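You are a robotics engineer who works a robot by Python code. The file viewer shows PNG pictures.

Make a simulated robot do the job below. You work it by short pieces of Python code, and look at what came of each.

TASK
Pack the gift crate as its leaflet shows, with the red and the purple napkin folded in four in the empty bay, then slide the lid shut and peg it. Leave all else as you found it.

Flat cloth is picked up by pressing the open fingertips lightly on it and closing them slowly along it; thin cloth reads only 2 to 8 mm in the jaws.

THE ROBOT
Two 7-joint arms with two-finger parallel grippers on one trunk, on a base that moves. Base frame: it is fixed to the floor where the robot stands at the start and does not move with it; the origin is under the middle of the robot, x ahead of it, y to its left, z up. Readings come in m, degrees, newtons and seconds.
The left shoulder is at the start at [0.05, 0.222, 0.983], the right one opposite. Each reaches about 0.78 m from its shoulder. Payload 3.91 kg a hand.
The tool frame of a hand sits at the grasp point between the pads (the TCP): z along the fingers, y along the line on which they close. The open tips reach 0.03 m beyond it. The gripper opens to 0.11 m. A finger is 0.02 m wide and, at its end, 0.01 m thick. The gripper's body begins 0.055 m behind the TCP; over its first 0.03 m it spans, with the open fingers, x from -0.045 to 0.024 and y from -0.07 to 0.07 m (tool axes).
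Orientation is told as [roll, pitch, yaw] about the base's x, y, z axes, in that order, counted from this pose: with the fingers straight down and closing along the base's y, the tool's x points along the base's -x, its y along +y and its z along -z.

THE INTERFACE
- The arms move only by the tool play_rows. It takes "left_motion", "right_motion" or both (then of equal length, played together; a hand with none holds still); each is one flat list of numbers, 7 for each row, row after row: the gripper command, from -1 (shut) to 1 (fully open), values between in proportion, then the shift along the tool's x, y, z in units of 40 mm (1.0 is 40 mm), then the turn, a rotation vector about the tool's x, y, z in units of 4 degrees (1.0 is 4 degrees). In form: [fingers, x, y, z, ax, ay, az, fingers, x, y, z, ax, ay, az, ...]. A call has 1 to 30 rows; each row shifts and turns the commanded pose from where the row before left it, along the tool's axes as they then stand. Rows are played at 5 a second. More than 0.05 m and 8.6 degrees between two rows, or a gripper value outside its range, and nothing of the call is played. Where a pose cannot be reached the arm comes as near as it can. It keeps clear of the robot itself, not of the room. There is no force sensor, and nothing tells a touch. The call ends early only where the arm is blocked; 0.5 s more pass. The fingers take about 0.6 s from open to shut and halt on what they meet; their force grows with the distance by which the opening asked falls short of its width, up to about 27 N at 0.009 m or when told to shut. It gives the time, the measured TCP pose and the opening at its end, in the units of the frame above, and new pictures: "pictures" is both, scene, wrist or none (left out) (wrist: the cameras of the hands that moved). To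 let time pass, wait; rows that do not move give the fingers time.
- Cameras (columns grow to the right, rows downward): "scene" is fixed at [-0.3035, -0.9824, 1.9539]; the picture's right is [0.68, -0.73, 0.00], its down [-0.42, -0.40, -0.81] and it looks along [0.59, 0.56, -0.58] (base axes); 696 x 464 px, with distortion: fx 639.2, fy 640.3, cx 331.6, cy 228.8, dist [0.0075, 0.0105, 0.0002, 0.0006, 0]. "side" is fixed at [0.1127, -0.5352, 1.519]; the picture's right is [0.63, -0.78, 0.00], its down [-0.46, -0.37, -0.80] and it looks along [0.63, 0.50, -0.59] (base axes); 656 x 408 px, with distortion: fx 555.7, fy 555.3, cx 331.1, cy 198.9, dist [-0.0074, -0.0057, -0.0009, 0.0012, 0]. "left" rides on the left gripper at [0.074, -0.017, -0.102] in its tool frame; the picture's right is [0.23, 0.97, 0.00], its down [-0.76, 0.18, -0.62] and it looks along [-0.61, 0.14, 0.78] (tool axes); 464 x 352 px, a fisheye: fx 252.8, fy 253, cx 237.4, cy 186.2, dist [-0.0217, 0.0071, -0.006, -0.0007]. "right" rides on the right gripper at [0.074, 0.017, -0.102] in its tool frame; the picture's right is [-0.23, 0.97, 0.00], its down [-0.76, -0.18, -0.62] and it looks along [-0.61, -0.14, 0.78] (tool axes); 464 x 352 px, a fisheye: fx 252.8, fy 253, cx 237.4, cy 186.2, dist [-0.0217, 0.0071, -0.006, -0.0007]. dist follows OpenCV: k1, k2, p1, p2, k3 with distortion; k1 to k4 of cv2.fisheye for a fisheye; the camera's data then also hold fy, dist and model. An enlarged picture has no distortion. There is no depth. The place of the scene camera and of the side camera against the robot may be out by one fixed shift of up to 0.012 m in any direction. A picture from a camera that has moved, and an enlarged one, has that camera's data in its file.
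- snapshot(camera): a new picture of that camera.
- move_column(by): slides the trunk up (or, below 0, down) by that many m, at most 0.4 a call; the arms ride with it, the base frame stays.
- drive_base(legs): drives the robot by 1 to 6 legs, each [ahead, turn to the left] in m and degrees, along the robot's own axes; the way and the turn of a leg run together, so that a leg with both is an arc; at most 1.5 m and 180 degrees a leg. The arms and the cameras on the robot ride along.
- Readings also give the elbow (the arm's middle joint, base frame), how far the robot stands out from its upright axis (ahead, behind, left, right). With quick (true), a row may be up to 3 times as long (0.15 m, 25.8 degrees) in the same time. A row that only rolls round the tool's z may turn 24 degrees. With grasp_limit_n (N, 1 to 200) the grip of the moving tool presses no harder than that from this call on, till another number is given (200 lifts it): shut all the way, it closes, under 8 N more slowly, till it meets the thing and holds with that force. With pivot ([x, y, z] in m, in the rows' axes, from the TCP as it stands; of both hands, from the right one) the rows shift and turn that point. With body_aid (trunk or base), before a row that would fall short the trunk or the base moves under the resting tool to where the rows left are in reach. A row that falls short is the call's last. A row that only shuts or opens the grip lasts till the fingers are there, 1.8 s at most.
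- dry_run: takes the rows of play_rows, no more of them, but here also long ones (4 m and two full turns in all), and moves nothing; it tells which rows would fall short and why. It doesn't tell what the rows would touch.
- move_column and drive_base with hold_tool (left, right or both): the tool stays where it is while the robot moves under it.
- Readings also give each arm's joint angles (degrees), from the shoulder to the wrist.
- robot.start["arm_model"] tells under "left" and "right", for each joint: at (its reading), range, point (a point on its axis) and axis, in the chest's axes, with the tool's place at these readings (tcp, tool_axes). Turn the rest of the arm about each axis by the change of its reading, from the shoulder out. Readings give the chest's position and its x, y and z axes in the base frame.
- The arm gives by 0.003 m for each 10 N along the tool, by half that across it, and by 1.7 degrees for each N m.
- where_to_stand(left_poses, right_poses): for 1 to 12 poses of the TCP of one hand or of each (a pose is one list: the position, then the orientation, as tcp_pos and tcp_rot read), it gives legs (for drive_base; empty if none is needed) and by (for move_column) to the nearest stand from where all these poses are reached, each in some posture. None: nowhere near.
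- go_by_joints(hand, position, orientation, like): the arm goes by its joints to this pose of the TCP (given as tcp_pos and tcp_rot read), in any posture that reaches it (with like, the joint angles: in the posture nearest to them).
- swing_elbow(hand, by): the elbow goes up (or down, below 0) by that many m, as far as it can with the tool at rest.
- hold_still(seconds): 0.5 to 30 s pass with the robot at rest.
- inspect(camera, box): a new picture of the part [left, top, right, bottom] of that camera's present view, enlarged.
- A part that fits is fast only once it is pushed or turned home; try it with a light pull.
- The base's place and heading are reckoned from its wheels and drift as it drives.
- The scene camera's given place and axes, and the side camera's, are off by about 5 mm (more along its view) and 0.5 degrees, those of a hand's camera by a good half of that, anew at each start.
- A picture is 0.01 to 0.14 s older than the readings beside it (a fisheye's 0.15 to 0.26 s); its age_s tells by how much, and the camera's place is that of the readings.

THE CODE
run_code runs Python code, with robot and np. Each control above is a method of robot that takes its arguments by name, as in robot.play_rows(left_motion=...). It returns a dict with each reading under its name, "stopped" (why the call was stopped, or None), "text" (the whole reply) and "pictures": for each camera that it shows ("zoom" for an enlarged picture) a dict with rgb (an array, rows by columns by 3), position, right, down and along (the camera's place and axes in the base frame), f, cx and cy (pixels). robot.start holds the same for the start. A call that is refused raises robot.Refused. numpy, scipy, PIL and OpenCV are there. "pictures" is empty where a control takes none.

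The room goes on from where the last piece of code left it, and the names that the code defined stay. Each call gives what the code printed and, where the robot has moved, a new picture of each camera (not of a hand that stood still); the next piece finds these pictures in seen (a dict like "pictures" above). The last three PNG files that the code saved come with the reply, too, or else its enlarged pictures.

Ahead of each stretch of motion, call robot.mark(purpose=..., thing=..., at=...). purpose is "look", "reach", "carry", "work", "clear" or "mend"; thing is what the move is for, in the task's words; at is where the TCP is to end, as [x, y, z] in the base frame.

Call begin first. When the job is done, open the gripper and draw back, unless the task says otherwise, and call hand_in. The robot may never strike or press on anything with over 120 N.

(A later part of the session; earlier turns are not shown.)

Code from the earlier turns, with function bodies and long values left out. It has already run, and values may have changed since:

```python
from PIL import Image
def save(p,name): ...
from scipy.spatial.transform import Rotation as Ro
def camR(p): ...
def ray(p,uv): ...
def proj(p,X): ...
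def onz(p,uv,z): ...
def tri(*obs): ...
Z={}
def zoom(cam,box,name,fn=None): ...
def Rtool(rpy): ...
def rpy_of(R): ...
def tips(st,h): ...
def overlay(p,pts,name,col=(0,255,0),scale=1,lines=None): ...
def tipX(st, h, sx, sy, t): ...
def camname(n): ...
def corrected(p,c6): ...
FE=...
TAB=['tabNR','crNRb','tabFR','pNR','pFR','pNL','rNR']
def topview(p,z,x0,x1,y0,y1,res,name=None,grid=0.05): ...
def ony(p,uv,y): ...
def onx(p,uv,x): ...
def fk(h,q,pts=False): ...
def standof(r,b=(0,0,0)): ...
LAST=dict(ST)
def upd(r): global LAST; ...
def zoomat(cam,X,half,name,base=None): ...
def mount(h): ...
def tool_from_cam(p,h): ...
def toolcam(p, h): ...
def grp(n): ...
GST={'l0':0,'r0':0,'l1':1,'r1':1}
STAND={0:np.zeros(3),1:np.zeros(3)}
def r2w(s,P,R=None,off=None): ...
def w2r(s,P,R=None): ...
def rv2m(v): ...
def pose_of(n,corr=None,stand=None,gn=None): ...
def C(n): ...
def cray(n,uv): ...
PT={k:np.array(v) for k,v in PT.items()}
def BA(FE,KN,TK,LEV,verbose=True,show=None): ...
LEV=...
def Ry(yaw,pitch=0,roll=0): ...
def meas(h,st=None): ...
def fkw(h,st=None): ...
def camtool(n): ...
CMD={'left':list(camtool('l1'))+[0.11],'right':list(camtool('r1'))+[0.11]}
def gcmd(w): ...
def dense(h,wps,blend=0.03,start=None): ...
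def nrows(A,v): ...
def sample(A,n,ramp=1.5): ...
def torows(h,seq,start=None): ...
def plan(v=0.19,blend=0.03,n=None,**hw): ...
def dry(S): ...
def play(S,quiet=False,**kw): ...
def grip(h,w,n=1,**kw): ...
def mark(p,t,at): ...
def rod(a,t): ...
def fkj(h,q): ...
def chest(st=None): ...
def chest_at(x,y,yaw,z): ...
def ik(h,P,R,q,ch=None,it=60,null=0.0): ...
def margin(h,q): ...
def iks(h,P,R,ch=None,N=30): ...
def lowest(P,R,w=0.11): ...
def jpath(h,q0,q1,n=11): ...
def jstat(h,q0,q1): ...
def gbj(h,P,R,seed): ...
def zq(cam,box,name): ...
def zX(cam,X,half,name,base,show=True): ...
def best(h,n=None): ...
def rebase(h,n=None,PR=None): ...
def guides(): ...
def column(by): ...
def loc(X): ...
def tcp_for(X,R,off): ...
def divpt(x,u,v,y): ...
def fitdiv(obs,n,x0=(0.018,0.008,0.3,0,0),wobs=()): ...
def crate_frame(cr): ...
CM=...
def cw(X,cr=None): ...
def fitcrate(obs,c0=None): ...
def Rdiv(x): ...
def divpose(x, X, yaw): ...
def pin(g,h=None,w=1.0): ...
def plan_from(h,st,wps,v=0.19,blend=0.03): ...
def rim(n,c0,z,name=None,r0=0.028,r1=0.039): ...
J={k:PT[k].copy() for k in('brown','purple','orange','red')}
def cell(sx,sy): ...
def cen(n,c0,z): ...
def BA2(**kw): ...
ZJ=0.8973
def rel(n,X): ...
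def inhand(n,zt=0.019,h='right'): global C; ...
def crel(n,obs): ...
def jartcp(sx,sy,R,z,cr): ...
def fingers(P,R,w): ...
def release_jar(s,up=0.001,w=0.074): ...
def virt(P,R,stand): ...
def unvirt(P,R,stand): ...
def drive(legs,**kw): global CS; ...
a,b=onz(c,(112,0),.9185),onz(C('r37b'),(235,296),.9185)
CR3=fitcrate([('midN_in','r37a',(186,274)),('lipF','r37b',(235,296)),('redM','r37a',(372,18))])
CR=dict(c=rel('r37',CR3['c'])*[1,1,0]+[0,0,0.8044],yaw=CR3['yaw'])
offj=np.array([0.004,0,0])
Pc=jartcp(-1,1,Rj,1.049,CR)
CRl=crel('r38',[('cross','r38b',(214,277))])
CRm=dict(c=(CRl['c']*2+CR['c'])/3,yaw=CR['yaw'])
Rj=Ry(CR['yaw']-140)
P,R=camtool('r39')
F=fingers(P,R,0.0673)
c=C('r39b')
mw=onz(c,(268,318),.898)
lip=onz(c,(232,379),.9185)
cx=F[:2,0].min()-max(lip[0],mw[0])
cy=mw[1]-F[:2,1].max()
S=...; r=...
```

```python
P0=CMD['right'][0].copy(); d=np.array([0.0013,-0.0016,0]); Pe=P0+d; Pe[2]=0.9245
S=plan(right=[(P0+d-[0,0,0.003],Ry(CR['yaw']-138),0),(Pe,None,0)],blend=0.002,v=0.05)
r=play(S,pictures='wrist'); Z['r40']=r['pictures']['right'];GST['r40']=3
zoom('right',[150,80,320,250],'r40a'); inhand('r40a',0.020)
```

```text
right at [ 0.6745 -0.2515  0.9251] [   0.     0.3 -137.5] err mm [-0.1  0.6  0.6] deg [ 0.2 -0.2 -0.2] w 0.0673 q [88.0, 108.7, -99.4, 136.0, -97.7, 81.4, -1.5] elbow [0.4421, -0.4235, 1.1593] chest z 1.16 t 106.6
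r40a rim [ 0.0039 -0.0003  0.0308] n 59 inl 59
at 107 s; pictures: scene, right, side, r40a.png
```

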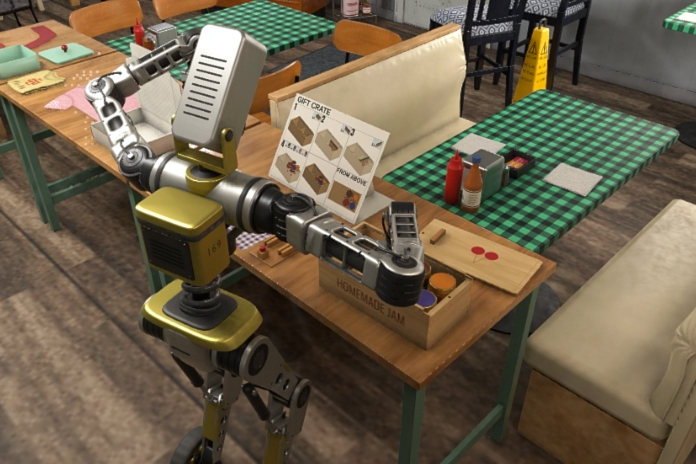

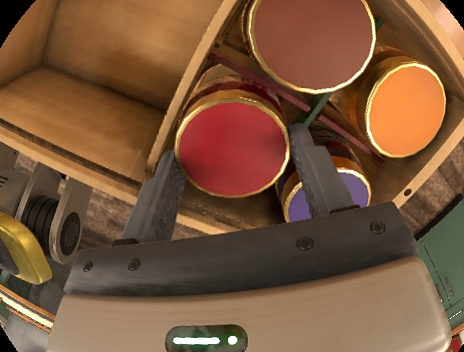

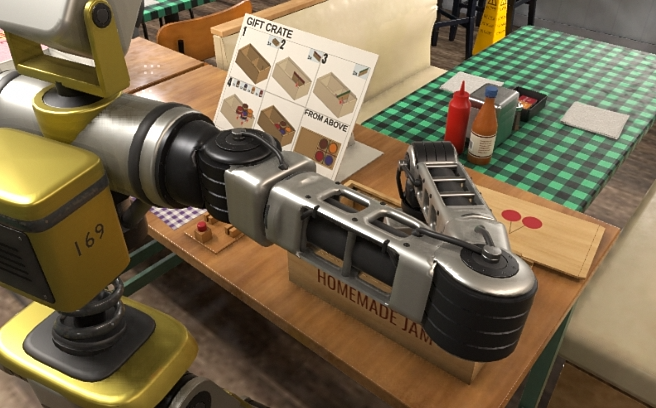

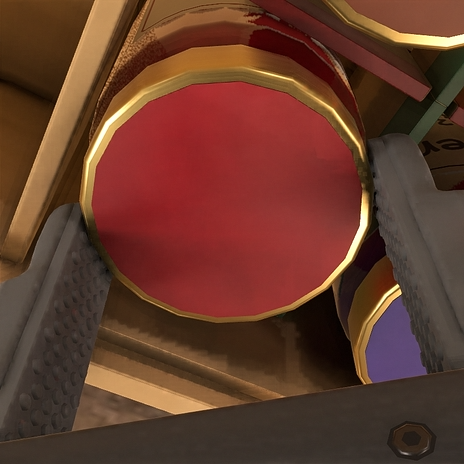

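```python
rows=release_jar(-1,0.001,0.0745); P1=rows[-1][0]
cp,cR=chest(); Pt=cp*[1,1,0]+cR@np.array([0.36,-0.22,0])+[0,0,1.05]; print(Pt)
S2=plan_from('right',rows[-1],[(P1+[0,0,0.075],None,None),(Pt,Ry(-82),0.06)],blend=0.025)
r=dry({'right':rows+S2})
if 'every row' in r['text']:
    mark('clear','red jar',Pt); r=play({'right':rows})
    if r['right_grip_width']>0.072:
        r=play({'right':S2},pictures='wrist'); Z['r41']=r['pictures']['right'];GST['r41']=3; pin('r41',w=0.5)
b=LAST['robot x, y, heading']
def probe(x,y,t,z=1.16):
    vp,vR=chest_at(x,y,t,z); ps={}
    for h,s in(('left',1),('right',-1)):
        ps[h+'_poses']=[[float(a) for a in vp+vR@np.array([0.05+.52*np.cos(u),s*(0.222+.52*np.sin(u)),-0.14])]+[0,0,float(t+s*np.degrees(u))] for u in(0,0.8,1.4)]
    s=standof(robot.where_to_stand(**ps),b); print((x,y,t),None if s is None else [float(a) for a in s])
for t in(43,58,73,88): probe(b[0],b[1],t)
for y in(0.23,0.38,0.46):
    for t in(88,58,13): probe(b[0]-0.02,y,t)
```

```text
[ 0.7569 -0.053   1.05  ]
rows 13 | every row is in reach
right at [ 0.6762 -0.2546  0.9268] [  -0.1    0.3 -137.4] err mm [ 0.2 -0.9  1.3] deg [ 0.3 -0.2 -0.1] w 0.0745 q [91.6, 108.6, -102.5, 135.3, -98.1, 82.4, -2.1] elbow [0.4423, -0.427, 1.1556] chest z 1.1634 t 107.4
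right at [ 0.7559 -0.0545  1.0521] [  0.2   0.2 -82.1] err mm [-1.1 -1.5  2.1] deg [ 0.2 -0.2 -0.1] w 0.061 q [100.5, 59.1, -85.4, 122.0, -78.1, 98.3, -20.7] elbow [0.6726, -0.3285, 1.1992] chest z 1.1635 t 110.1
pin r41 [ 0.5 -0.1 -1.9]
(0.3534, 0.0801, 43) [0.353, 0.08, 43.1, 0.0]
(0.3534, 0.0801, 58) None
(0.3534, 0.0801, 73) [0.336, 0.153, 73.1, 0.0]
(0.3534, 0.0801, 88) [0.319, 0.226, 73.1, 0.0]
(0.3334, 0.23, 88) [0.358, 0.389, 103.1, 0.0]
(0.3334, 0.23, 58) None
(0.3334, 0.23, 13) [0.393, 0.243, 13.1, 0.0]
(0.3334, 0.38, 88) [0.325, 0.535, 73.1, 0.0]
(0.3334, 0.38, 58) [0.341, 0.462, 43.1, 0.0]
(0.3334, 0.38, 13) [0.432, 0.406, -1.9, 0.0]
(0.3334, 0.46, 88) [0.307, 0.608, 73.1, 0.0]
(0.3334, 0.46, 58) None
(0.3334, 0.46, 13) [0.414, 0.479, -1.9, 0.0]
at 110 s; pictures: scene, right, side
```

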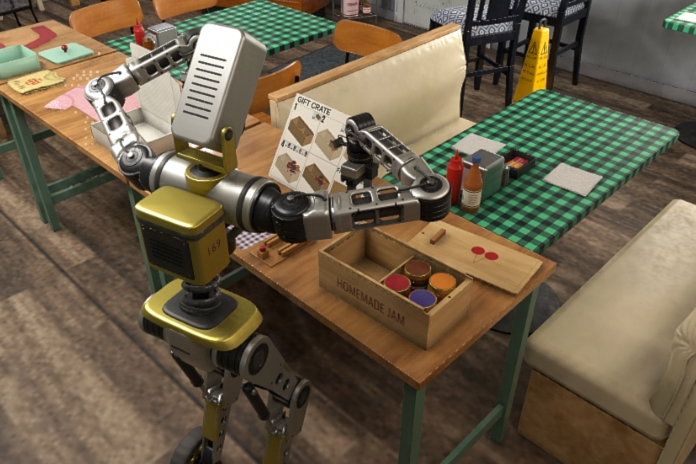

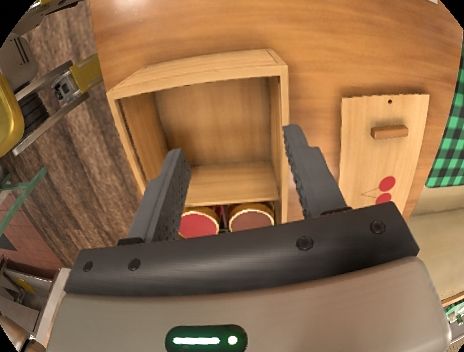

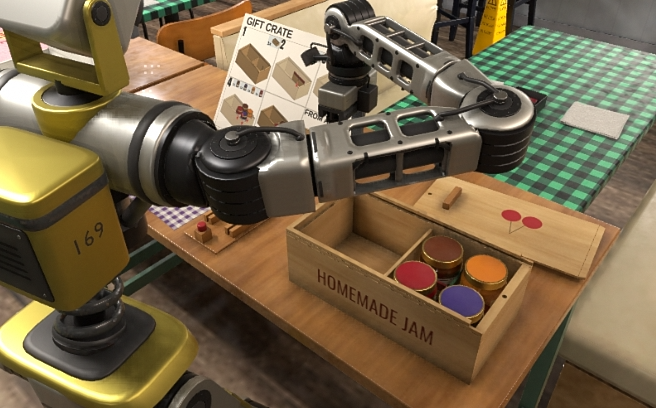

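```python
zq('right',[95,40,305,240],'r41a')
Z['sd_n0']=seen['side']
legs=[[-0.05,75.4],[0.375,0],[0.085,-83.5]]
print(standof({'legs':legs,'by':0},LAST['robot x, y, heading']))
mark('reach','purple napkin',[0.76,0.285,1.05])
r=drive(legs)
```

```text
(np.float64(0.387), np.float64(0.476), 5.0, 0)
left [0.7892 0.8269 1.1589] [0.7903 0.8268 1.1591] [-0.02  0.03  5.  ] [-0.1   0.    5.07]
right [0.7891 0.2861 1.0499] [0.7884 0.2873 1.0522] [ -0.01   0.01 -89.97] [  0.2    0.2  -89.93]
stand 4 None [0.4082, 0.4716, 5.3] [0.4107, 0.4737, 1.1635] [0.458, 0.293, 0.536, 0.529] 119.3
at 119 s; pictures: scene, right, left, side, 382_zoom.png
```

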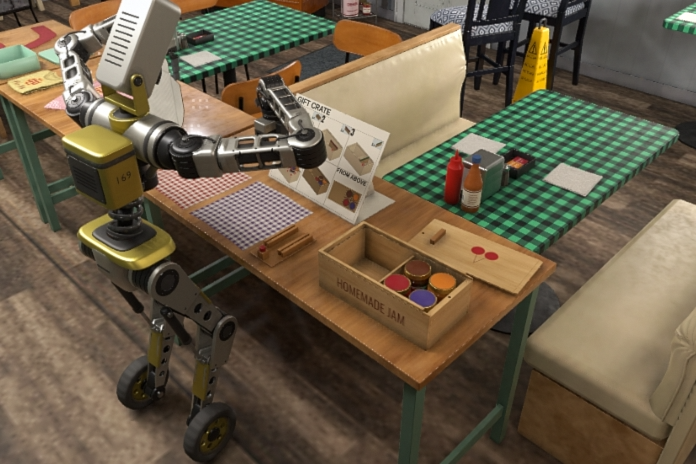

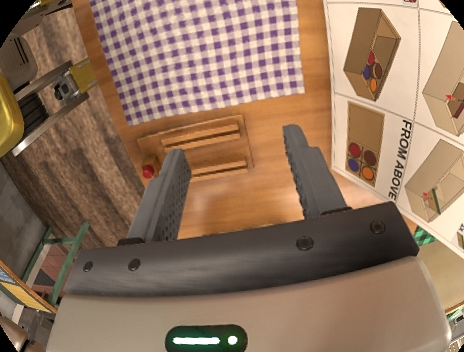

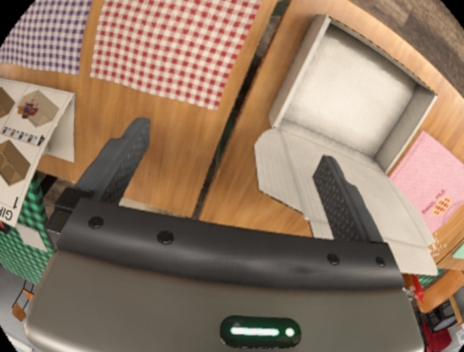

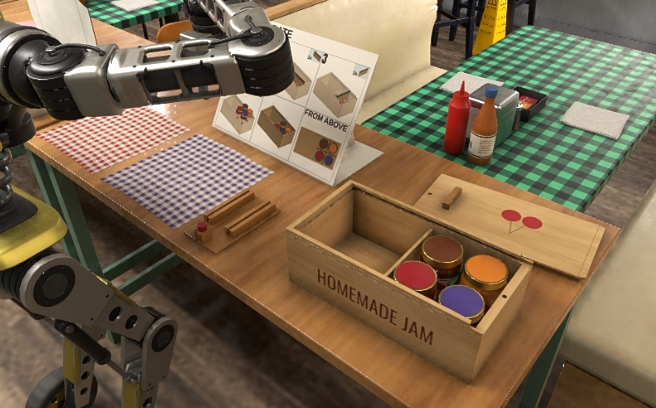

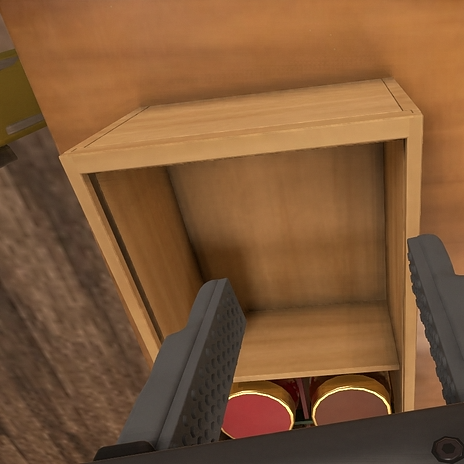

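```python
Z['r42']=seen['right'];GST['r42']=4; Z['l42']=seen['left']; GST['l42']=4; Z['sd_4']=seen['side']; Z['sc_4']=seen['scene']
zoom('right',[110,60,320,200],'r42a'); zoom('left',[50,20,250,140],'l42a'); zoom('side',[25,100,285,255],'sd_n4')
```

```text
at 119 s; pictures: r42a.png, l42a.png, sd_n4.png
```

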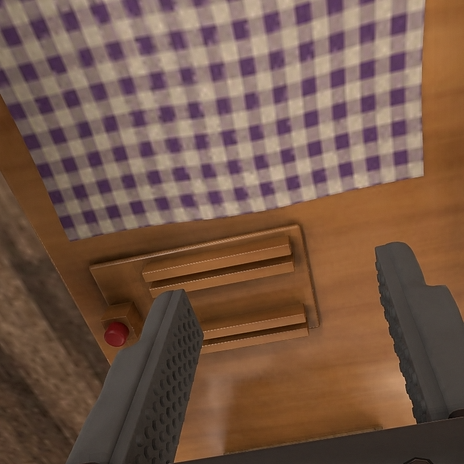

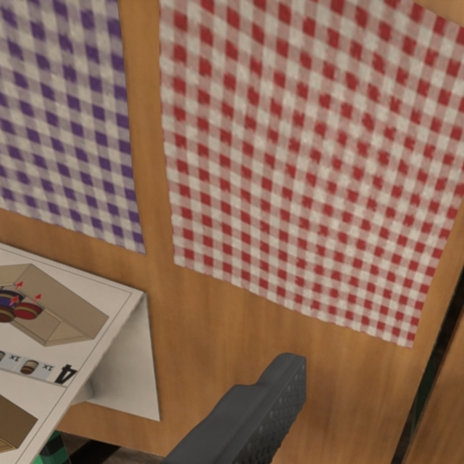

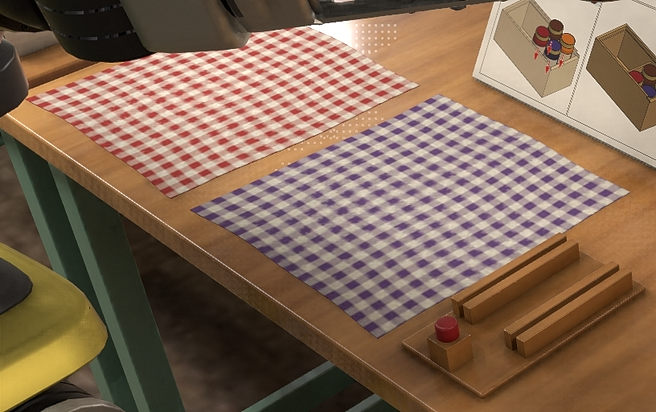

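```python
FE['pNR']+=[('r42a',(68,240)),('sd_n4',(378,337))]; FE['pFR']+=[('r42a',(423,177)),('sd_n4',(629,192))]
FE['pFL']=[('l42a',(146,254)),('sd_n4',(439,94))]; FE['pNL']+=[('sd_n4',(191,209))]
FE['rFR']=[('l42a',(175,264)),('sd_n4',(420,85))]; FE['rNR']+=[('sd_n4',(171,198))]
FE['rFL']=[('l42a',(413,347)),('sc_nap',(293,41))]; FE['rNL']=[('sd_n4',(27,99)),('sc_nap',(36,148))]
FE['pegtop']+=[('r42a',(116,335)),('sd_peg',(212,213))]; FE['rackNL']+=[('r42a',(90,266))]; FE['leafBL']+=[('l42a',(146,292))]
LEV['tab']=TAB+['pFL','rFR','rFL','rNL']
for k,v in dict(pFL=(0.88,0.525),rFR=(0.88,0.56),rFL=(0.885,0.85),rNL=(0.6,0.85)).items(): PT[k]=np.array(v+(0.796,))
FE['lidhole']+=[('r34a',(258.5,103))]
FE['red']=[('sc_leaf',(521,305)),('sd_leaf',(542,287)),cen('r29b',J['red'],ZJ),cen('r34b',[1.094,-0.025],ZJ),cen('r35a',[1.097,-0.025],ZJ)]
FE['lidNL']=[('r34a',(43,89)),('r1g',(164,122))]; LEV['lid'].append('lidNL'); PT['lidNL']=np.array([0.91,-0.095,0.812])
S3=STAND[3].copy()
L=BA2(show=['pNR','pFR','pFL','pNL','rNR','rFR','rFL','rNL','pegtop','leafBL','lidhole','lidNL','lidFL','lidFR']); STAND[3]=S3
print(CMD['right'][0],CMD['left'][0],chest()[0])
```

```text
r29b rim [ 1.0962 -0.015   0.0313] n 72 inl 72
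r34b rim [ 1.094  -0.0253  0.031 ] n 72 inl 72
r35a rim [ 1.0976 -0.0257  0.0305] n 72 inl 72
leafBL [0.9201 0.5175 0.8027] [0.2, 0.3, 0.5]
lidhole [ 0.9968 -0.095   0.8136] [0.3, 0.3, 0.1, 0.2, 0.3]
lidFL [ 1.0819 -0.0763  0.8135] [0.2, 0.5, 0.6, 0.3]
lidFR [ 1.1146 -0.4255  0.8136] [0.2, 0.2]
pNR [0.5848 0.2557 0.7981] [0.3, 0.4, 0.7, 1.8, 1.0, 0.9]
pFR [0.8659 0.2409 0.7983] [0.8, 0.3, 0.4, 1.3, 0.7]
pNL [0.5967 0.5359 0.7979] [0.3, 0.4, 1.3, 0.2]
rNR [0.5957 0.5669 0.798 ] [0.8, 1.1, 0.3]
pegtop [0.6022 0.1832 0.8403] [1.6, 1.1, 0.7, 0.5, 1.4, 1.2]
pFL [0.8769 0.5214 0.798 ] [0.2, 0.2]
rFR [0.8772 0.5514 0.798 ] [0.3, 0.3]
rFL [0.8865 0.8322 0.7979] [0.6, 0.6]
rNL [0.6048 0.8437 0.798 ] [0.5, 0.4]
lidNL [ 0.909  -0.0926  0.8136] [0.1, 0.2]
{'scene': array([-0.0055,  0.0023, -0.0012,  0.005 ,  0.0134, -0.0079]), 'side': array([-0.0051,  0.0015, -0.0028,  0.002 , -0.0019, -0.0023]), 'left': array([ 0.0013,  0.0015, -0.0016,  0.0007,  0.0003, -0.0012]), 'right': array([ 0.0011, -0.0007, -0.0025, -0.0036, -0.0022, -0.0061])}
stand {0: array([0., 0., 0.]), 1: array([0.0021, 0.0013, 0.0024]), 2: array([0.0026, 0.0058, 0.0248]), 3: array([0., 0., 0.]), 4: array([-0.0132,  0.0068,  0.0049])}
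levels {'tab': 0.798, 'jar': 0.8975, 'div': 0.8727, 'lid': 0.8136, 'rib': 0.8573, 'floor': 0.8043, 'endw': 0.908}
gn {'l0': array([0.3, 0.1, 0.1]), 'l1': array([-0.4,  0.1,  0.1]), 'l42': array([ 0.1, -0.2,  0.1]), 'r0': array([ 0.3, -0.1,  0.2]), 'r1': array([-0. , -0.8, -0.2]), 'r11': array([0.5, 0.7, 0. ]), 'r13': array([ 0.8, -0.3,  0.4]), 'r14': array([-0.1,  0.6, -0.2]), 'r15': array([-0.2, -0.5,  0.2]), 'r18': array([-0.6, -0.7, -0.3]), 'r19': array([ 1.1, -1.7,  0.5]), 'r2': array([-1.1,  1.8, -0.5]), 'r29': array([-0.1,  0.3, -0.3]), 'r3': array([-0.3, -0.2,  0.2]), 'r34': array([1.1, 0.1, 0.5]), 'r35': array([-1.1, -0.1, -0.3]), 'r42': array([-0.1,  0.2, -0.1]), 'r5': array([ 0.4, -0.2,  0.6]), 'r6': array([-1.1, -0.5,  1.2]), 'r7': array([ 0.3,  1.2, -0.9]), 'r8': array([ 0.4, -0.1, -0.2]), 'r9': array([ 0.2,  0.5, -0.4])}
[0.7729 0.2927 1.0519] [0.7731 0.8331 1.1595] [0.3947 0.479  1.1635]
at 119 s; pictures: none, as the robot has not moved
```

```python
def napframe(ks):
    NR,FR,FL,NL=[PT[k] for k in ks]; c=(NR+FR+FL+NL)/4; a=(FR-NR+FL-NL)[:2]; b=(NL-NR+FL-FR)[:2]
    yaw=(np.degrees(np.arctan2(a[1],a[0]))+np.degrees(np.arctan2(-b[0],b[1])))/2; return c*[1,1,0],yaw
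def axes(yaw): a=np.radians(yaw); return np.array([np.cos(a),np.sin(a),0]),np.array([-np.sin(a),np.cos(a),0])
def tilt(R,axis,deg): return Ro.from_rotvec(np.array(axis)*np.radians(deg)).as_matrix()@R
ZT=0.7962; ZP=ZT+0.03-0.0005
def two(c,yaw,z,w,tl=0,hs=0.12):
    """both hands on the line through c; z is the height of the fingertips; tl leans the wrists away from the robot"""
    ux,uy=axes(yaw); o={}
    for h,s in(('left',1),('right',-1)):
        R=tilt(Ry(yaw+s*90),uy,tl); tip=np.array([c[0],c[1],z])+s*hs*uy; o[h]=(tip-0.03*R[:,2],R,w)
    return o
def plan2(steps,start=None,v=0.19,blend=0.03,n=None):
    D={h:dense(h,[s[h] for s in steps],blend,start=None if start is None else start[h]) for h in steps[0]}
    n=n or max(nrows(A,v) for A in D.values()); return {h:sample(A,n) for h,A in D.items()}
def last(S): return {h:s[-1] for h,s in S.items()}
def cat(*Ss): return {h:sum([S[h] for S in Ss],[]) for h in Ss[0]}
cP,yP=napframe(['pNR','pFR','pFL','pNL']); cRd,yRd=napframe(['rNR','rFR','rFL','rNL']); print(cP,yP,cRd,yRd)
ux,uy=axes(yP)
A=plan2([two(cP,yP,ZT+0.09,0.056),two(cP,yP,ZT+0.025,0.056)],blend=0.04)
B=plan2([two(cP,yP,ZT-0.0005,0.056),two(cP,yP,ZT+0.04,0),two(cP-0.07*ux,yP,ZT+0.135,0,20),two(cP-0.04*ux,yP,ZT+0.10,0,20),two(cP+0.075*ux,yP,ZT+0.012,0,20)],start=last(A),blend=0.01)
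dry(cat(A,B))
for h in A:
    for s in (last(A)[h],): print(h,s[0],rpy_of(s[1]))
print(last(B)['right'][0])
```

```text
[0.7311 0.3885 0.    ] -2.6642494951199556 [0.7411 0.6986 0.    ] -2.322653851191327
rows 27 | every row is in reach
left [0.7367 0.5084 0.8512] [ 0.      0.     87.3358]
right [0.7255 0.2686 0.8512] [  0.       0.     -92.6642]
[0.8107 0.2647 0.8364]
at 119 s; pictures: scene, side
```

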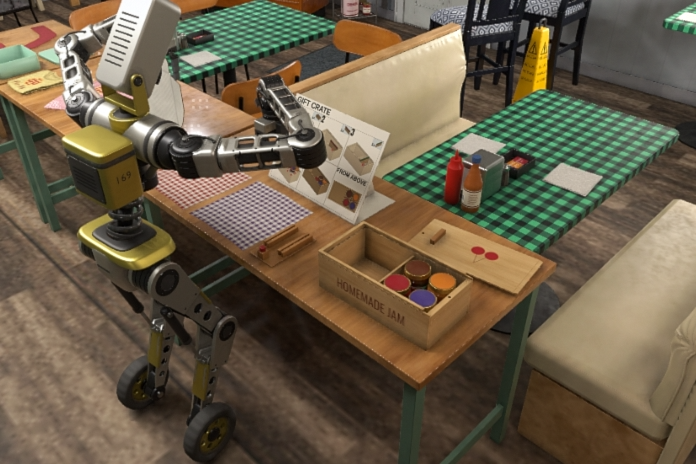

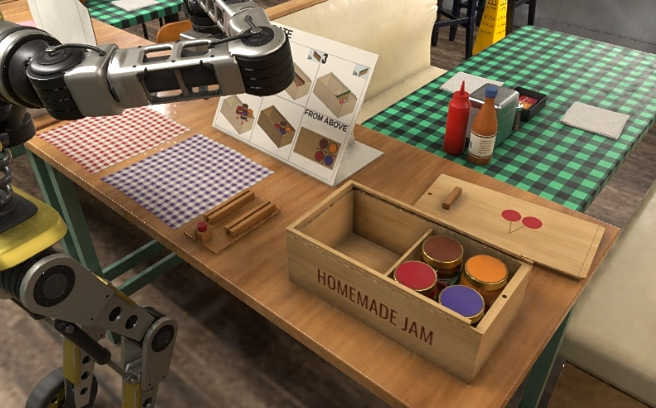

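```python
mark('reach','purple napkin',last(A)['right'][0]-[0,0,0.025])
r=play(A,pictures='wrist'); Z['r43']=r['pictures']['right'];GST['r43']=4; Z['l43']=r['pictures']['left'];GST['l43']=4; pin('r43',w=0.5); pin('l43',w=0.5)
zoom('side',[95,125,285,245],'sd_n5')
im=[topview(C(n),0.798,0.56,0.90,y0,y0+0.2,0.0005,grid=0.02) for n,y0 in(('l43',0.40),('r43',0.18))]
Image.fromarray(np.hstack(im)).save('top.png')
```

```text
left at [0.7359 0.5068 0.8525] [ 0.  -0.1 87.4] err mm [-0.8 -1.6  1.3] deg [ 0.1 -0.   0. ] w 0.0568 q [90.1, 11.5, -113.4, 105.1, -96.3, 67.5, -3.0] elbow [0.7347, 0.7671, 1.1548] chest z 1.1621 t 122.9
right at [0.7235 0.2679 0.8506] [  0.2   0.2 -92.6] err mm [-2.  -0.7 -0.6] deg [ 0.2 -0.2  0. ] w 0.0564 q [76.2, 66.3, -102.7, 129.8, -111.2, 74.4, -15.0] elbow [0.6352, 0.005, 1.1251] chest z 1.1621 t 122.9
pin r43 [ 0.9  0.1 -0.5]
pin l43 [ 0.1  0.8 -1.2]
at 123 s; pictures: scene, right, left, side, sd_n5.png, top.png
```

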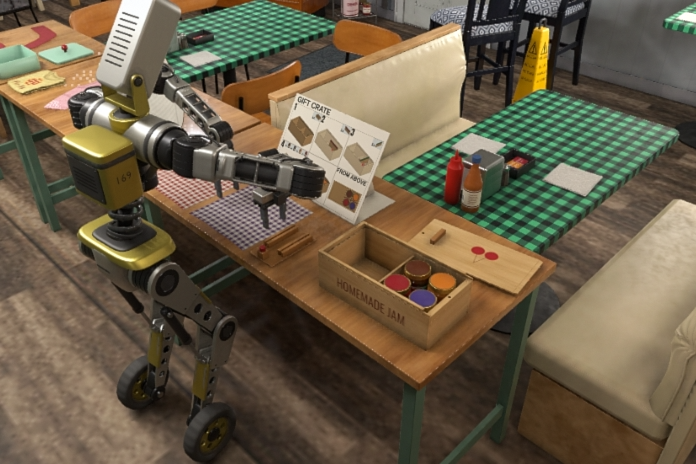

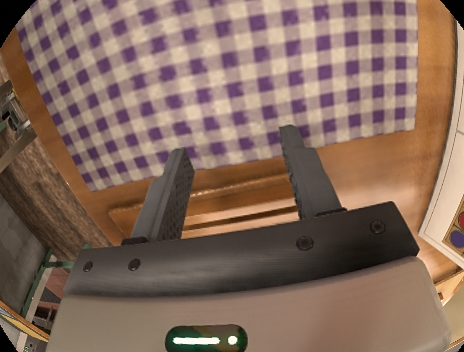

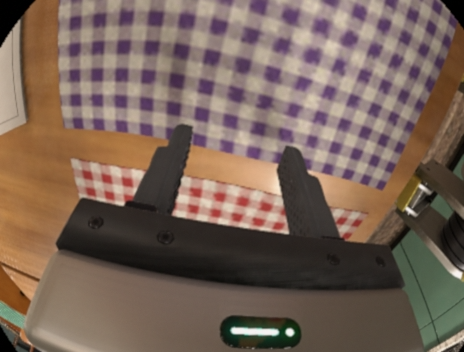

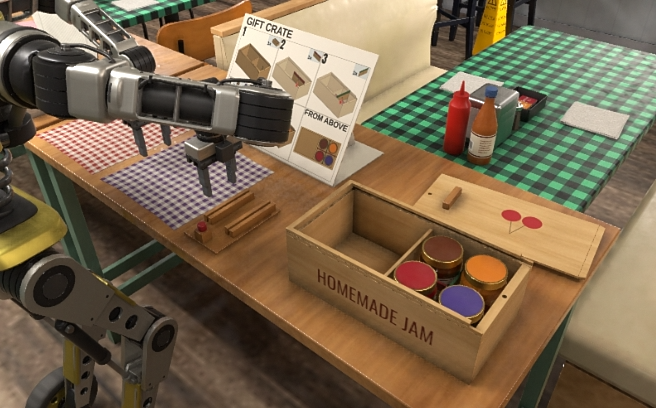

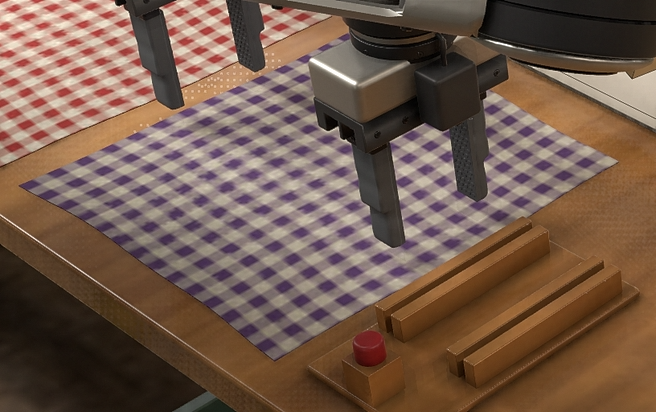

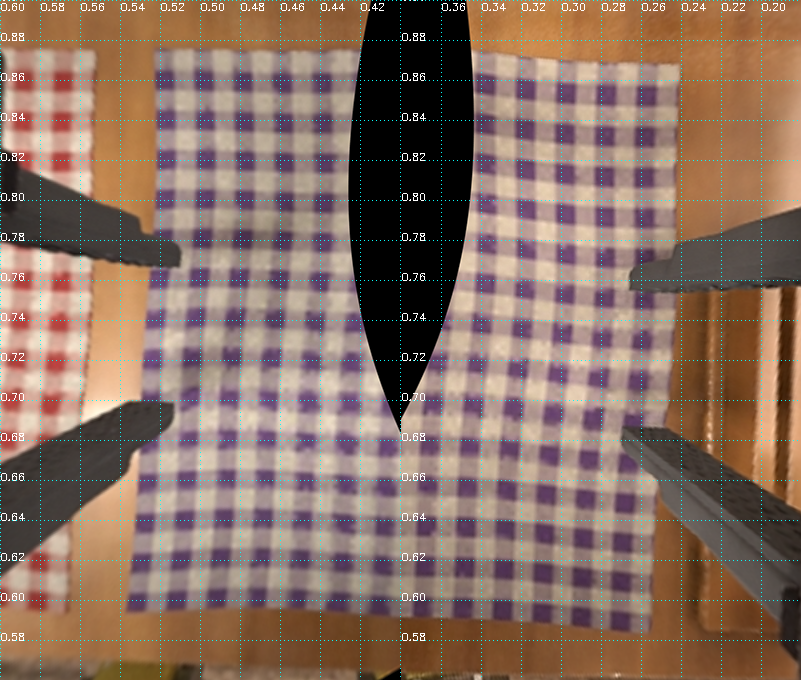

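```python
def hold(ws,dz=None):
    return {h:[(CMD[h][0]+[0,0,0 if dz is None else dz[i]],CMD[h][1],w) for i,w in enumerate(ws)] for h in ('left','right')}
T=two(cP,yP,ZT-0.0005,0.056); T['left']=(T['left'][0]+[-0.0015,0,0],)+T['left'][1:]
S=plan2([T],v=0.05)
r=play(S)
mark('work','purple napkin',T['right'][0])
r=play(hold([0.05,0.043,0.036,0.029,0.022,0.015,0.008,0.0,0.0]),pictures='wrist')
zoom('side',[95,125,285,245],'sd_n6')
```

```text
left at [0.7375 0.51   0.8313] [ 0.  -0.1 87.3] err mm [2.4 1.6 5.6] deg [ 0.1 -0.  -0.1] w 0.0568 q [87.5, 10.8, -115.0, 102.9, -98.6, 66.0, -3.5] elbow [0.7351, 0.7643, 1.1404] chest z 1.1631 t 124.0
right at [0.7244 0.269  0.832 ] [  0.1   0.1 -92.5] err mm [-1.1  0.4  6.3] deg [ 0.1 -0.1  0.1] w 0.0567 q [73.4, 64.6, -103.8, 127.2, -114.0, 72.0, -14.8] elbow [0.6372, 0.0085, 1.1171] chest z 1.1631 t 124.0
left at [0.7358 0.5078 0.8311] [-0.2  0.1 87.5] err mm [ 0.6 -0.6  5.4] deg [-0.1 -0.2  0.1] w 0.0083 q [88.8, 10.3, -116.1, 103.3, -98.1, 64.6, -2.8] elbow [0.733, 0.7624, 1.1469] chest z 1.1609 t 132.2
right at [0.7242 0.2693 0.8313] [  0.3   0.1 -92.5] err mm [-1.3  0.7  5.6] deg [ 0.1 -0.3  0.1] w 0.0021 q [73.5, 64.6, -103.6, 127.5, -114.1, 72.2, -14.6] elbow [0.6422, 0.011, 1.1152] chest z 1.1609 t 132.2
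at 132 s; pictures: scene, right, left, side, sd_n6.png
```

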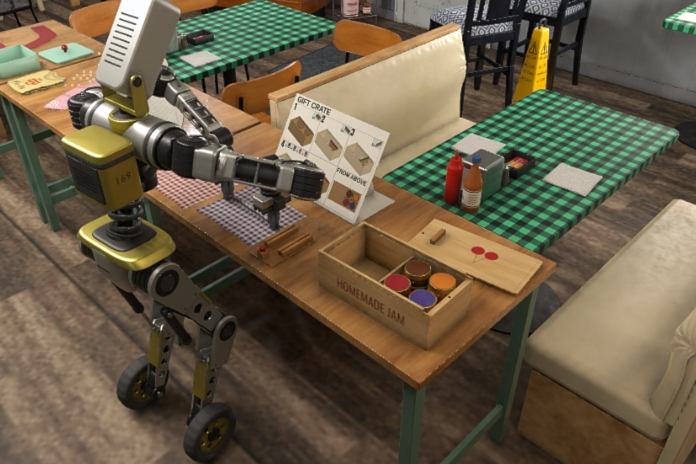

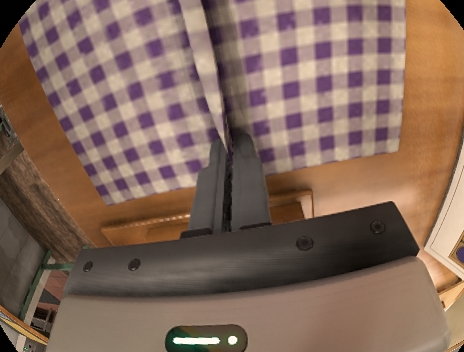

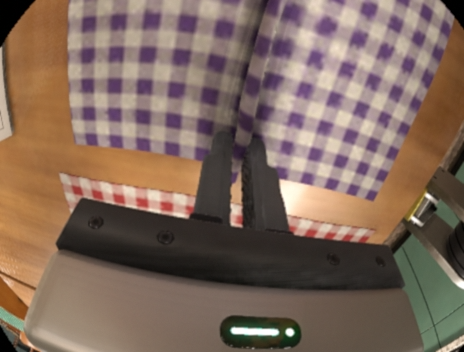

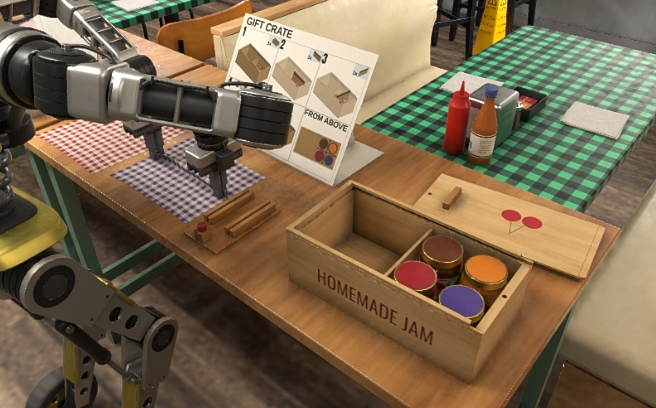

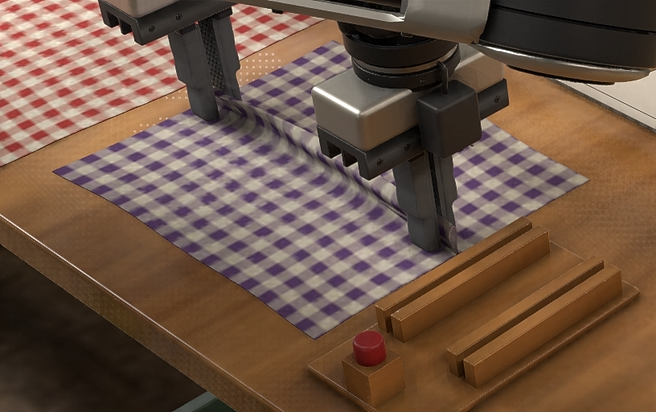

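```python
OFFL=np.array([-0.0015,0,0])
def two_(c,yaw,z,w,tl=0,hs=0.12):
    T=two(c,yaw,z,w,tl,hs); T['left']=(T['left'][0]+OFFL,)+T['left'][1:]; return T
S0_=hold([0,0],[0.003,0.005])
S=cat(S0_,plan2([two_(cP,yP,ZT+0.05,0),two_(cP-0.02*ux,yP,ZT+0.11,0,8),two_(cP-0.07*ux,yP,ZT+0.14,0,20)],start=last(S0_),v=0.11,blend=0.02))
mark('work','purple napkin',last(S)['right'][0])
r=play(S,pictures='wrist')
zoom('side',[95,105,285,245],'sd_n7'); zoom('scene',[180,160,330,270],'sc_n7')
```

```text
left at [0.6774 0.5124 0.9654] [20.   0.2 87.3] err mm [2.  1.3 1. ] deg [-0.2  0.  -0.1] w 0.0022 q [97.1, 15.4, -100.7, 108.8, -66.2, 81.8, -8.9] elbow [0.7254, 0.7849, 1.195] chest z 1.1619 t 135.1
right at [0.6666 0.2729 0.9657] [-19.8   0.2 -92.7] err mm [0.8 1.5 1.3] deg [ 0.2 -0.2 -0.1] w 0.0021 q [88.5, 69.0, -92.5, 133.8, -74.1, 93.2, -17.0] elbow [0.6273, -0.0032, 1.1557] chest z 1.1619 t 135.1
at 136 s; pictures: scene, right, left, side, sd_n7.png, sc_n7.png
```

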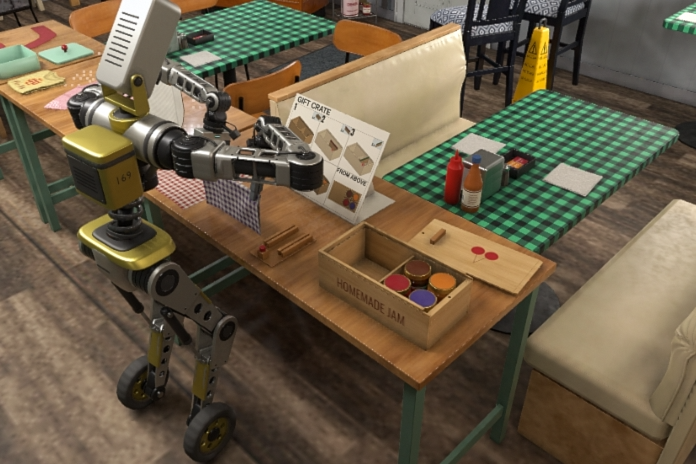

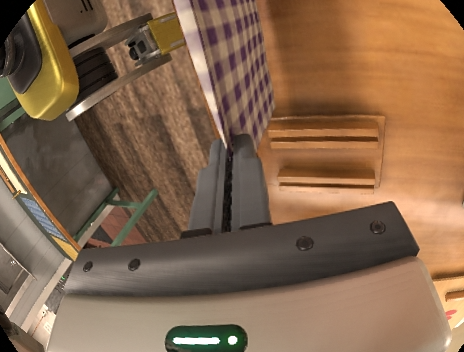

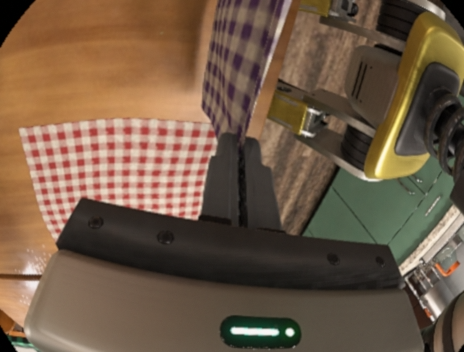

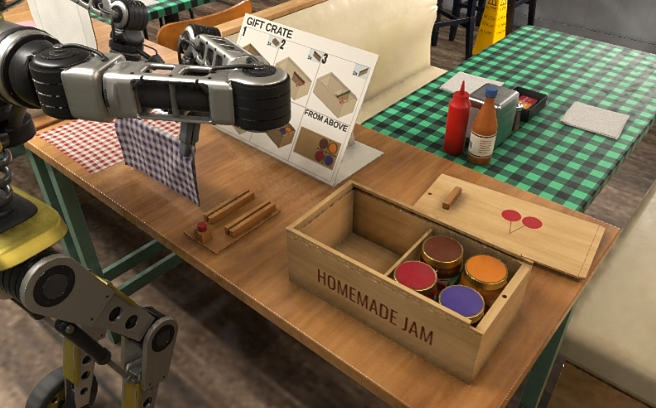

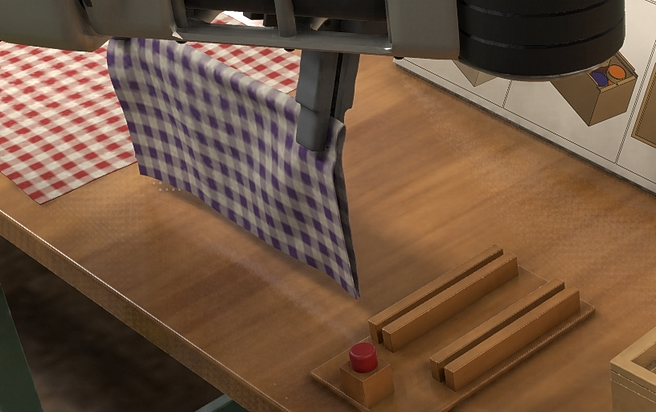

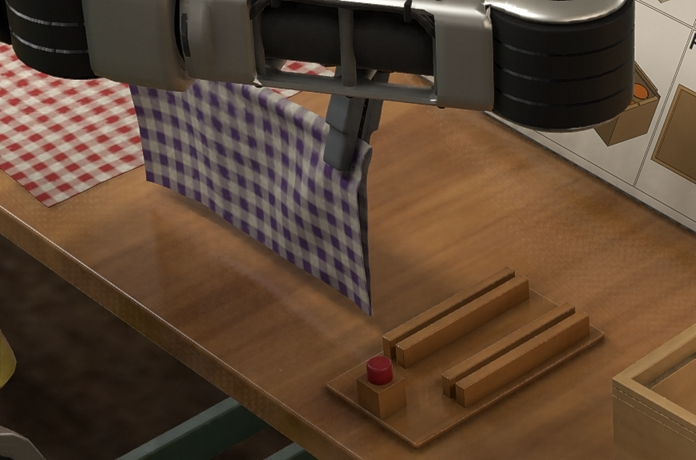

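```python
S=plan2([two_(cP-0.04*ux,yP,ZT+0.10,0,20),two_(cP+0.02*ux,yP,ZT+0.045,0,20),two_(cP+0.075*ux,yP,ZT+0.013,0,20)],v=0.10,blend=0.015)
mark('work','purple napkin',last(S)['right'][0]); r=play(S)
zoom('side',[95,105,295,245],'sd_n8')
mark('clear','purple napkin',two_(cP+0.08*ux,yP,ZT+0.09,0.04,10)['right'][0])
S1=cat(plan2([two_(cP+0.076*ux,yP,ZT+0.015,0.03,20)],n=2))
S1={h:[(P,R,0.03) for P,R,w in s] for h,s in S1.items()}
S=cat(S1,plan2([two_(cP+0.095*ux,yP,ZT+0.045,0.035,18),two_(cP+0.085*ux,yP,ZT+0.10,0.05,5)],start=last(S1),v=0.11,blend=0.015))
r=play(S,pictures='wrist'); Z['r44']=r['pictures']['right'];GST['r44']=4; Z['l44']=r['pictures']['left'];GST['l44']=4
zoom('side',[95,105,295,245],'sd_n9')
```

```text
left at [0.8228 0.5055 0.8372] [20.   0.2 87.2] err mm [ 2.4  1.1 -0.2] deg [-0.2  0.  -0.2] w 0.0022 q [80.9, 0.8, -106.8, 60.4, -73.7, 83.2, -40.7] elbow [0.7331, 0.7094, 1.108] chest z 1.1634 t 138.5
right at [0.8127 0.2657 0.839 ] [-19.8   0.2 -92.7] err mm [2.1 1.  1.6] deg [ 0.2 -0.2 -0.1] w 0.0021 q [76.3, 49.8, -98.2, 92.0, -84.1, 84.2, -40.8] elbow [0.6991, 0.0601, 1.1116] chest z 1.1634 t 138.5
left at [0.8247 0.5046 0.9271] [ 5.  -0.1 87.5] err mm [2.  0.3 1. ] deg [ 0.1 -0.   0.1] w 0.0504 q [95.0, 8.3, -105.6, 83.0, -78.5, 78.1, -25.7] elbow [0.7364, 0.7475, 1.186] chest z 1.1636 t 141.0
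right at [0.8132 0.2661 0.9269] [ -4.7   0.1 -92.7] err mm [0.2 1.5 0.8] deg [ 0.1 -0.3 -0.1] w 0.05 q [86.9, 58.8, -95.1, 110.4, -90.0, 85.5, -30.5] elbow [0.6707, 0.0286, 1.1504] chest z 1.1636 t 141.0
at 141 s; pictures: scene, right, left, side, sd_n8.png, sd_n9.png
```

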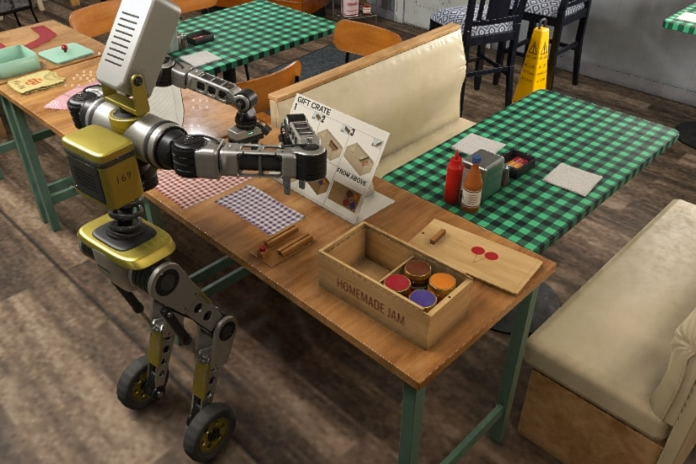

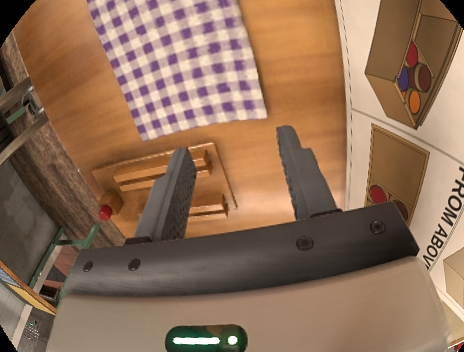

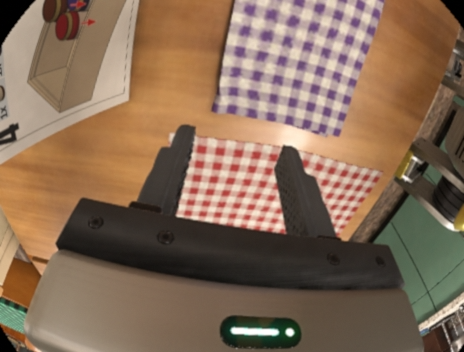

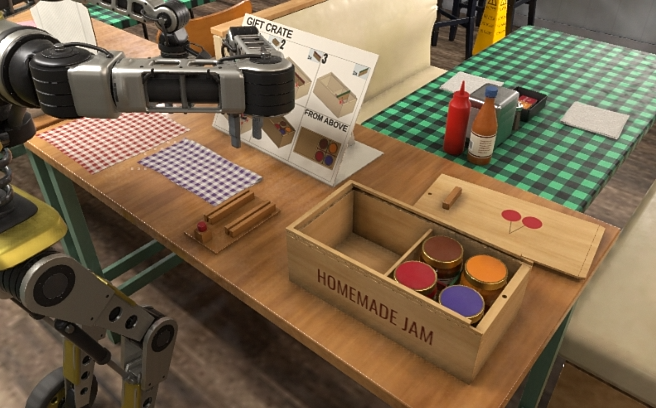

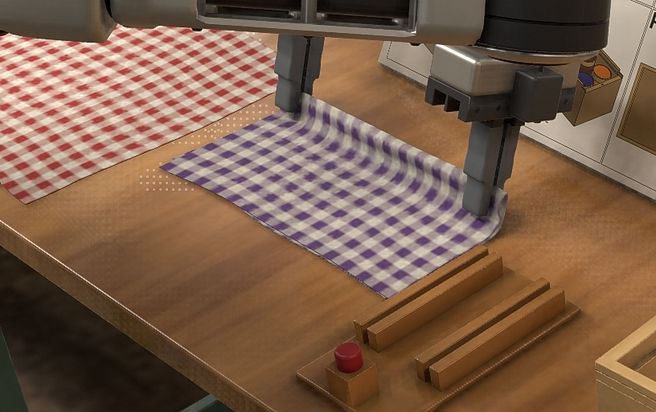

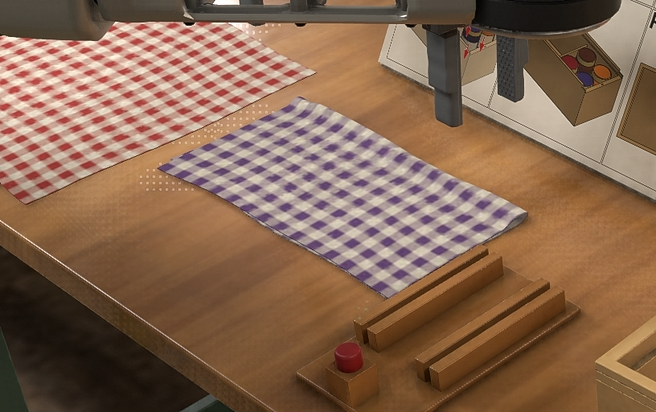

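```python
pin('r44',w=0.5); pin('l44',w=0.5)
Z['sd_n9c']=Z['sd_n9']
a=topview(C('sd_n9'),0.80,0.62,0.90,0.20,0.58,0.0007,grid=0.02)
im=np.hstack([topview(C('l44'),0.80,0.62,0.90,0.39,0.58,0.0007,grid=0.02),topview(C('r44'),0.80,0.62,0.90,0.20,0.39,0.0007,grid=0.02)])
Image.fromarray(np.hstack([a,im])).save('top.png')
tc=toolcam(Z['r44'],'right'); print('body ends',onz(tc,(77,250),-0.055),onz(tc,(394,201),-0.055))
```

```text
pin r44 [-0.3 -0.6 -0.6]
pin l44 [-1.  -0.3 -0.9]
body ends [ 0.0226 -0.0571 -0.055 ] [ 0.0218  0.0551 -0.055 ]
at 141 s; pictures: top.png
```

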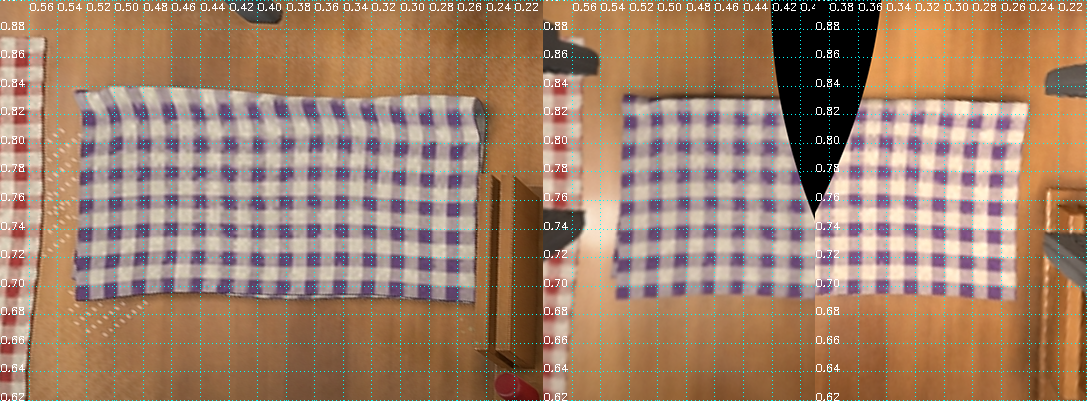

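```python
cS=np.array([0.7615,0.386,0]); yS=-1.5; Rs=Ry(yS-180)
TL=two(cRd,yRd,ZT+0.12,0.056)['left']
S=plan(left=[TL],right=[(cS+[0,-0.03,0.915],Ry(-160),0.056),(cS+[0,0,0.885],Rs,None),(cS+[0,0,0.85],None,None)],blend=0.02)
bay=cw([0,0.169,0]); print(bay)
chk=plan_from('right',S['right'][-1],[(cS+[0,0,0.829],None,None),(cS+[0,0,1.09],None,0),([bay[0],bay[1]+0.07,1.09],Ry(-179.3),0),([bay[0],bay[1]+0.07,0.95],None,0),([bay[0],bay[1]-0.045,0.86],None,0)],v=0.24)
r=dry(S); r2=dry({'right':S['right']+chk})
if 'every row' in r['text']:
    mark('reach','purple napkin',cS+[0,0,0.829])
    S['right']+=plan_from('right',S['right'][-1],[(cS+[0,0,0.829],None,None)],v=0.05); S['left']+=[S['left'][-1]]*(len(S['right'])-len(S['left']))
    r=play(S,pictures='wrist'); Z['r45']=r['pictures']['right'];GST['r45']=4
    mark('work','purple napkin',cS+[0,0,0.829])
    P0,R0,_=CMD['right']
    r=play({'right':[(P0+[0,0,dz],R0,w) for w,dz in zip([0.05,0.043,0.036,0.029,0.022,0.015,0.008,0.0,0.0],[0,0,0,0,0,0,0.001,0.002,0.004])]},pictures='wrist')
    zoom('side',[115,115,285,235],'sd_n10')
```

```text
[ 0.7177 -0.1175  0.8044]
rows 15 | every row is in reach
rows 38 | every row is in reach
left at [0.7447 0.8186 0.9459] [ 0.2  0.  87.9] err mm [-1.2  0.2 -0.3] deg [0.  0.2 0.2] w 0.0564 q [105.5, 69.6, -113.5, 116.4, -89.0, 79.7, -51.9] elbow [0.5346, 0.9791, 1.1869] chest z 1.1634 t 145.0
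right at [0.7624 0.3881 0.8312] [ -0.2   0.2 178.3] err mm [0.9 2.1 2.2] deg [ 0.2 -0.2 -0.2] w 0.0559 q [74.1, 39.0, -100.3, 114.2, -110.2, 76.9, 85.8] elbow [0.7295, 0.1093, 1.0929] chest z 1.1634 t 145.0
right at [0.7635 0.3885 0.8347] [ -0.3   0.2 178.4] err mm [2.  2.5 1.7] deg [ 0.3 -0.2 -0.1] w 0.0069 q [74.4, 39.3, -100.0, 114.5, -109.9, 77.0, 85.5] elbow [0.7287, 0.1053, 1.0936] chest z 1.1633 t 148.5
at 149 s; pictures: scene, right, left, side, sd_n10.png
```

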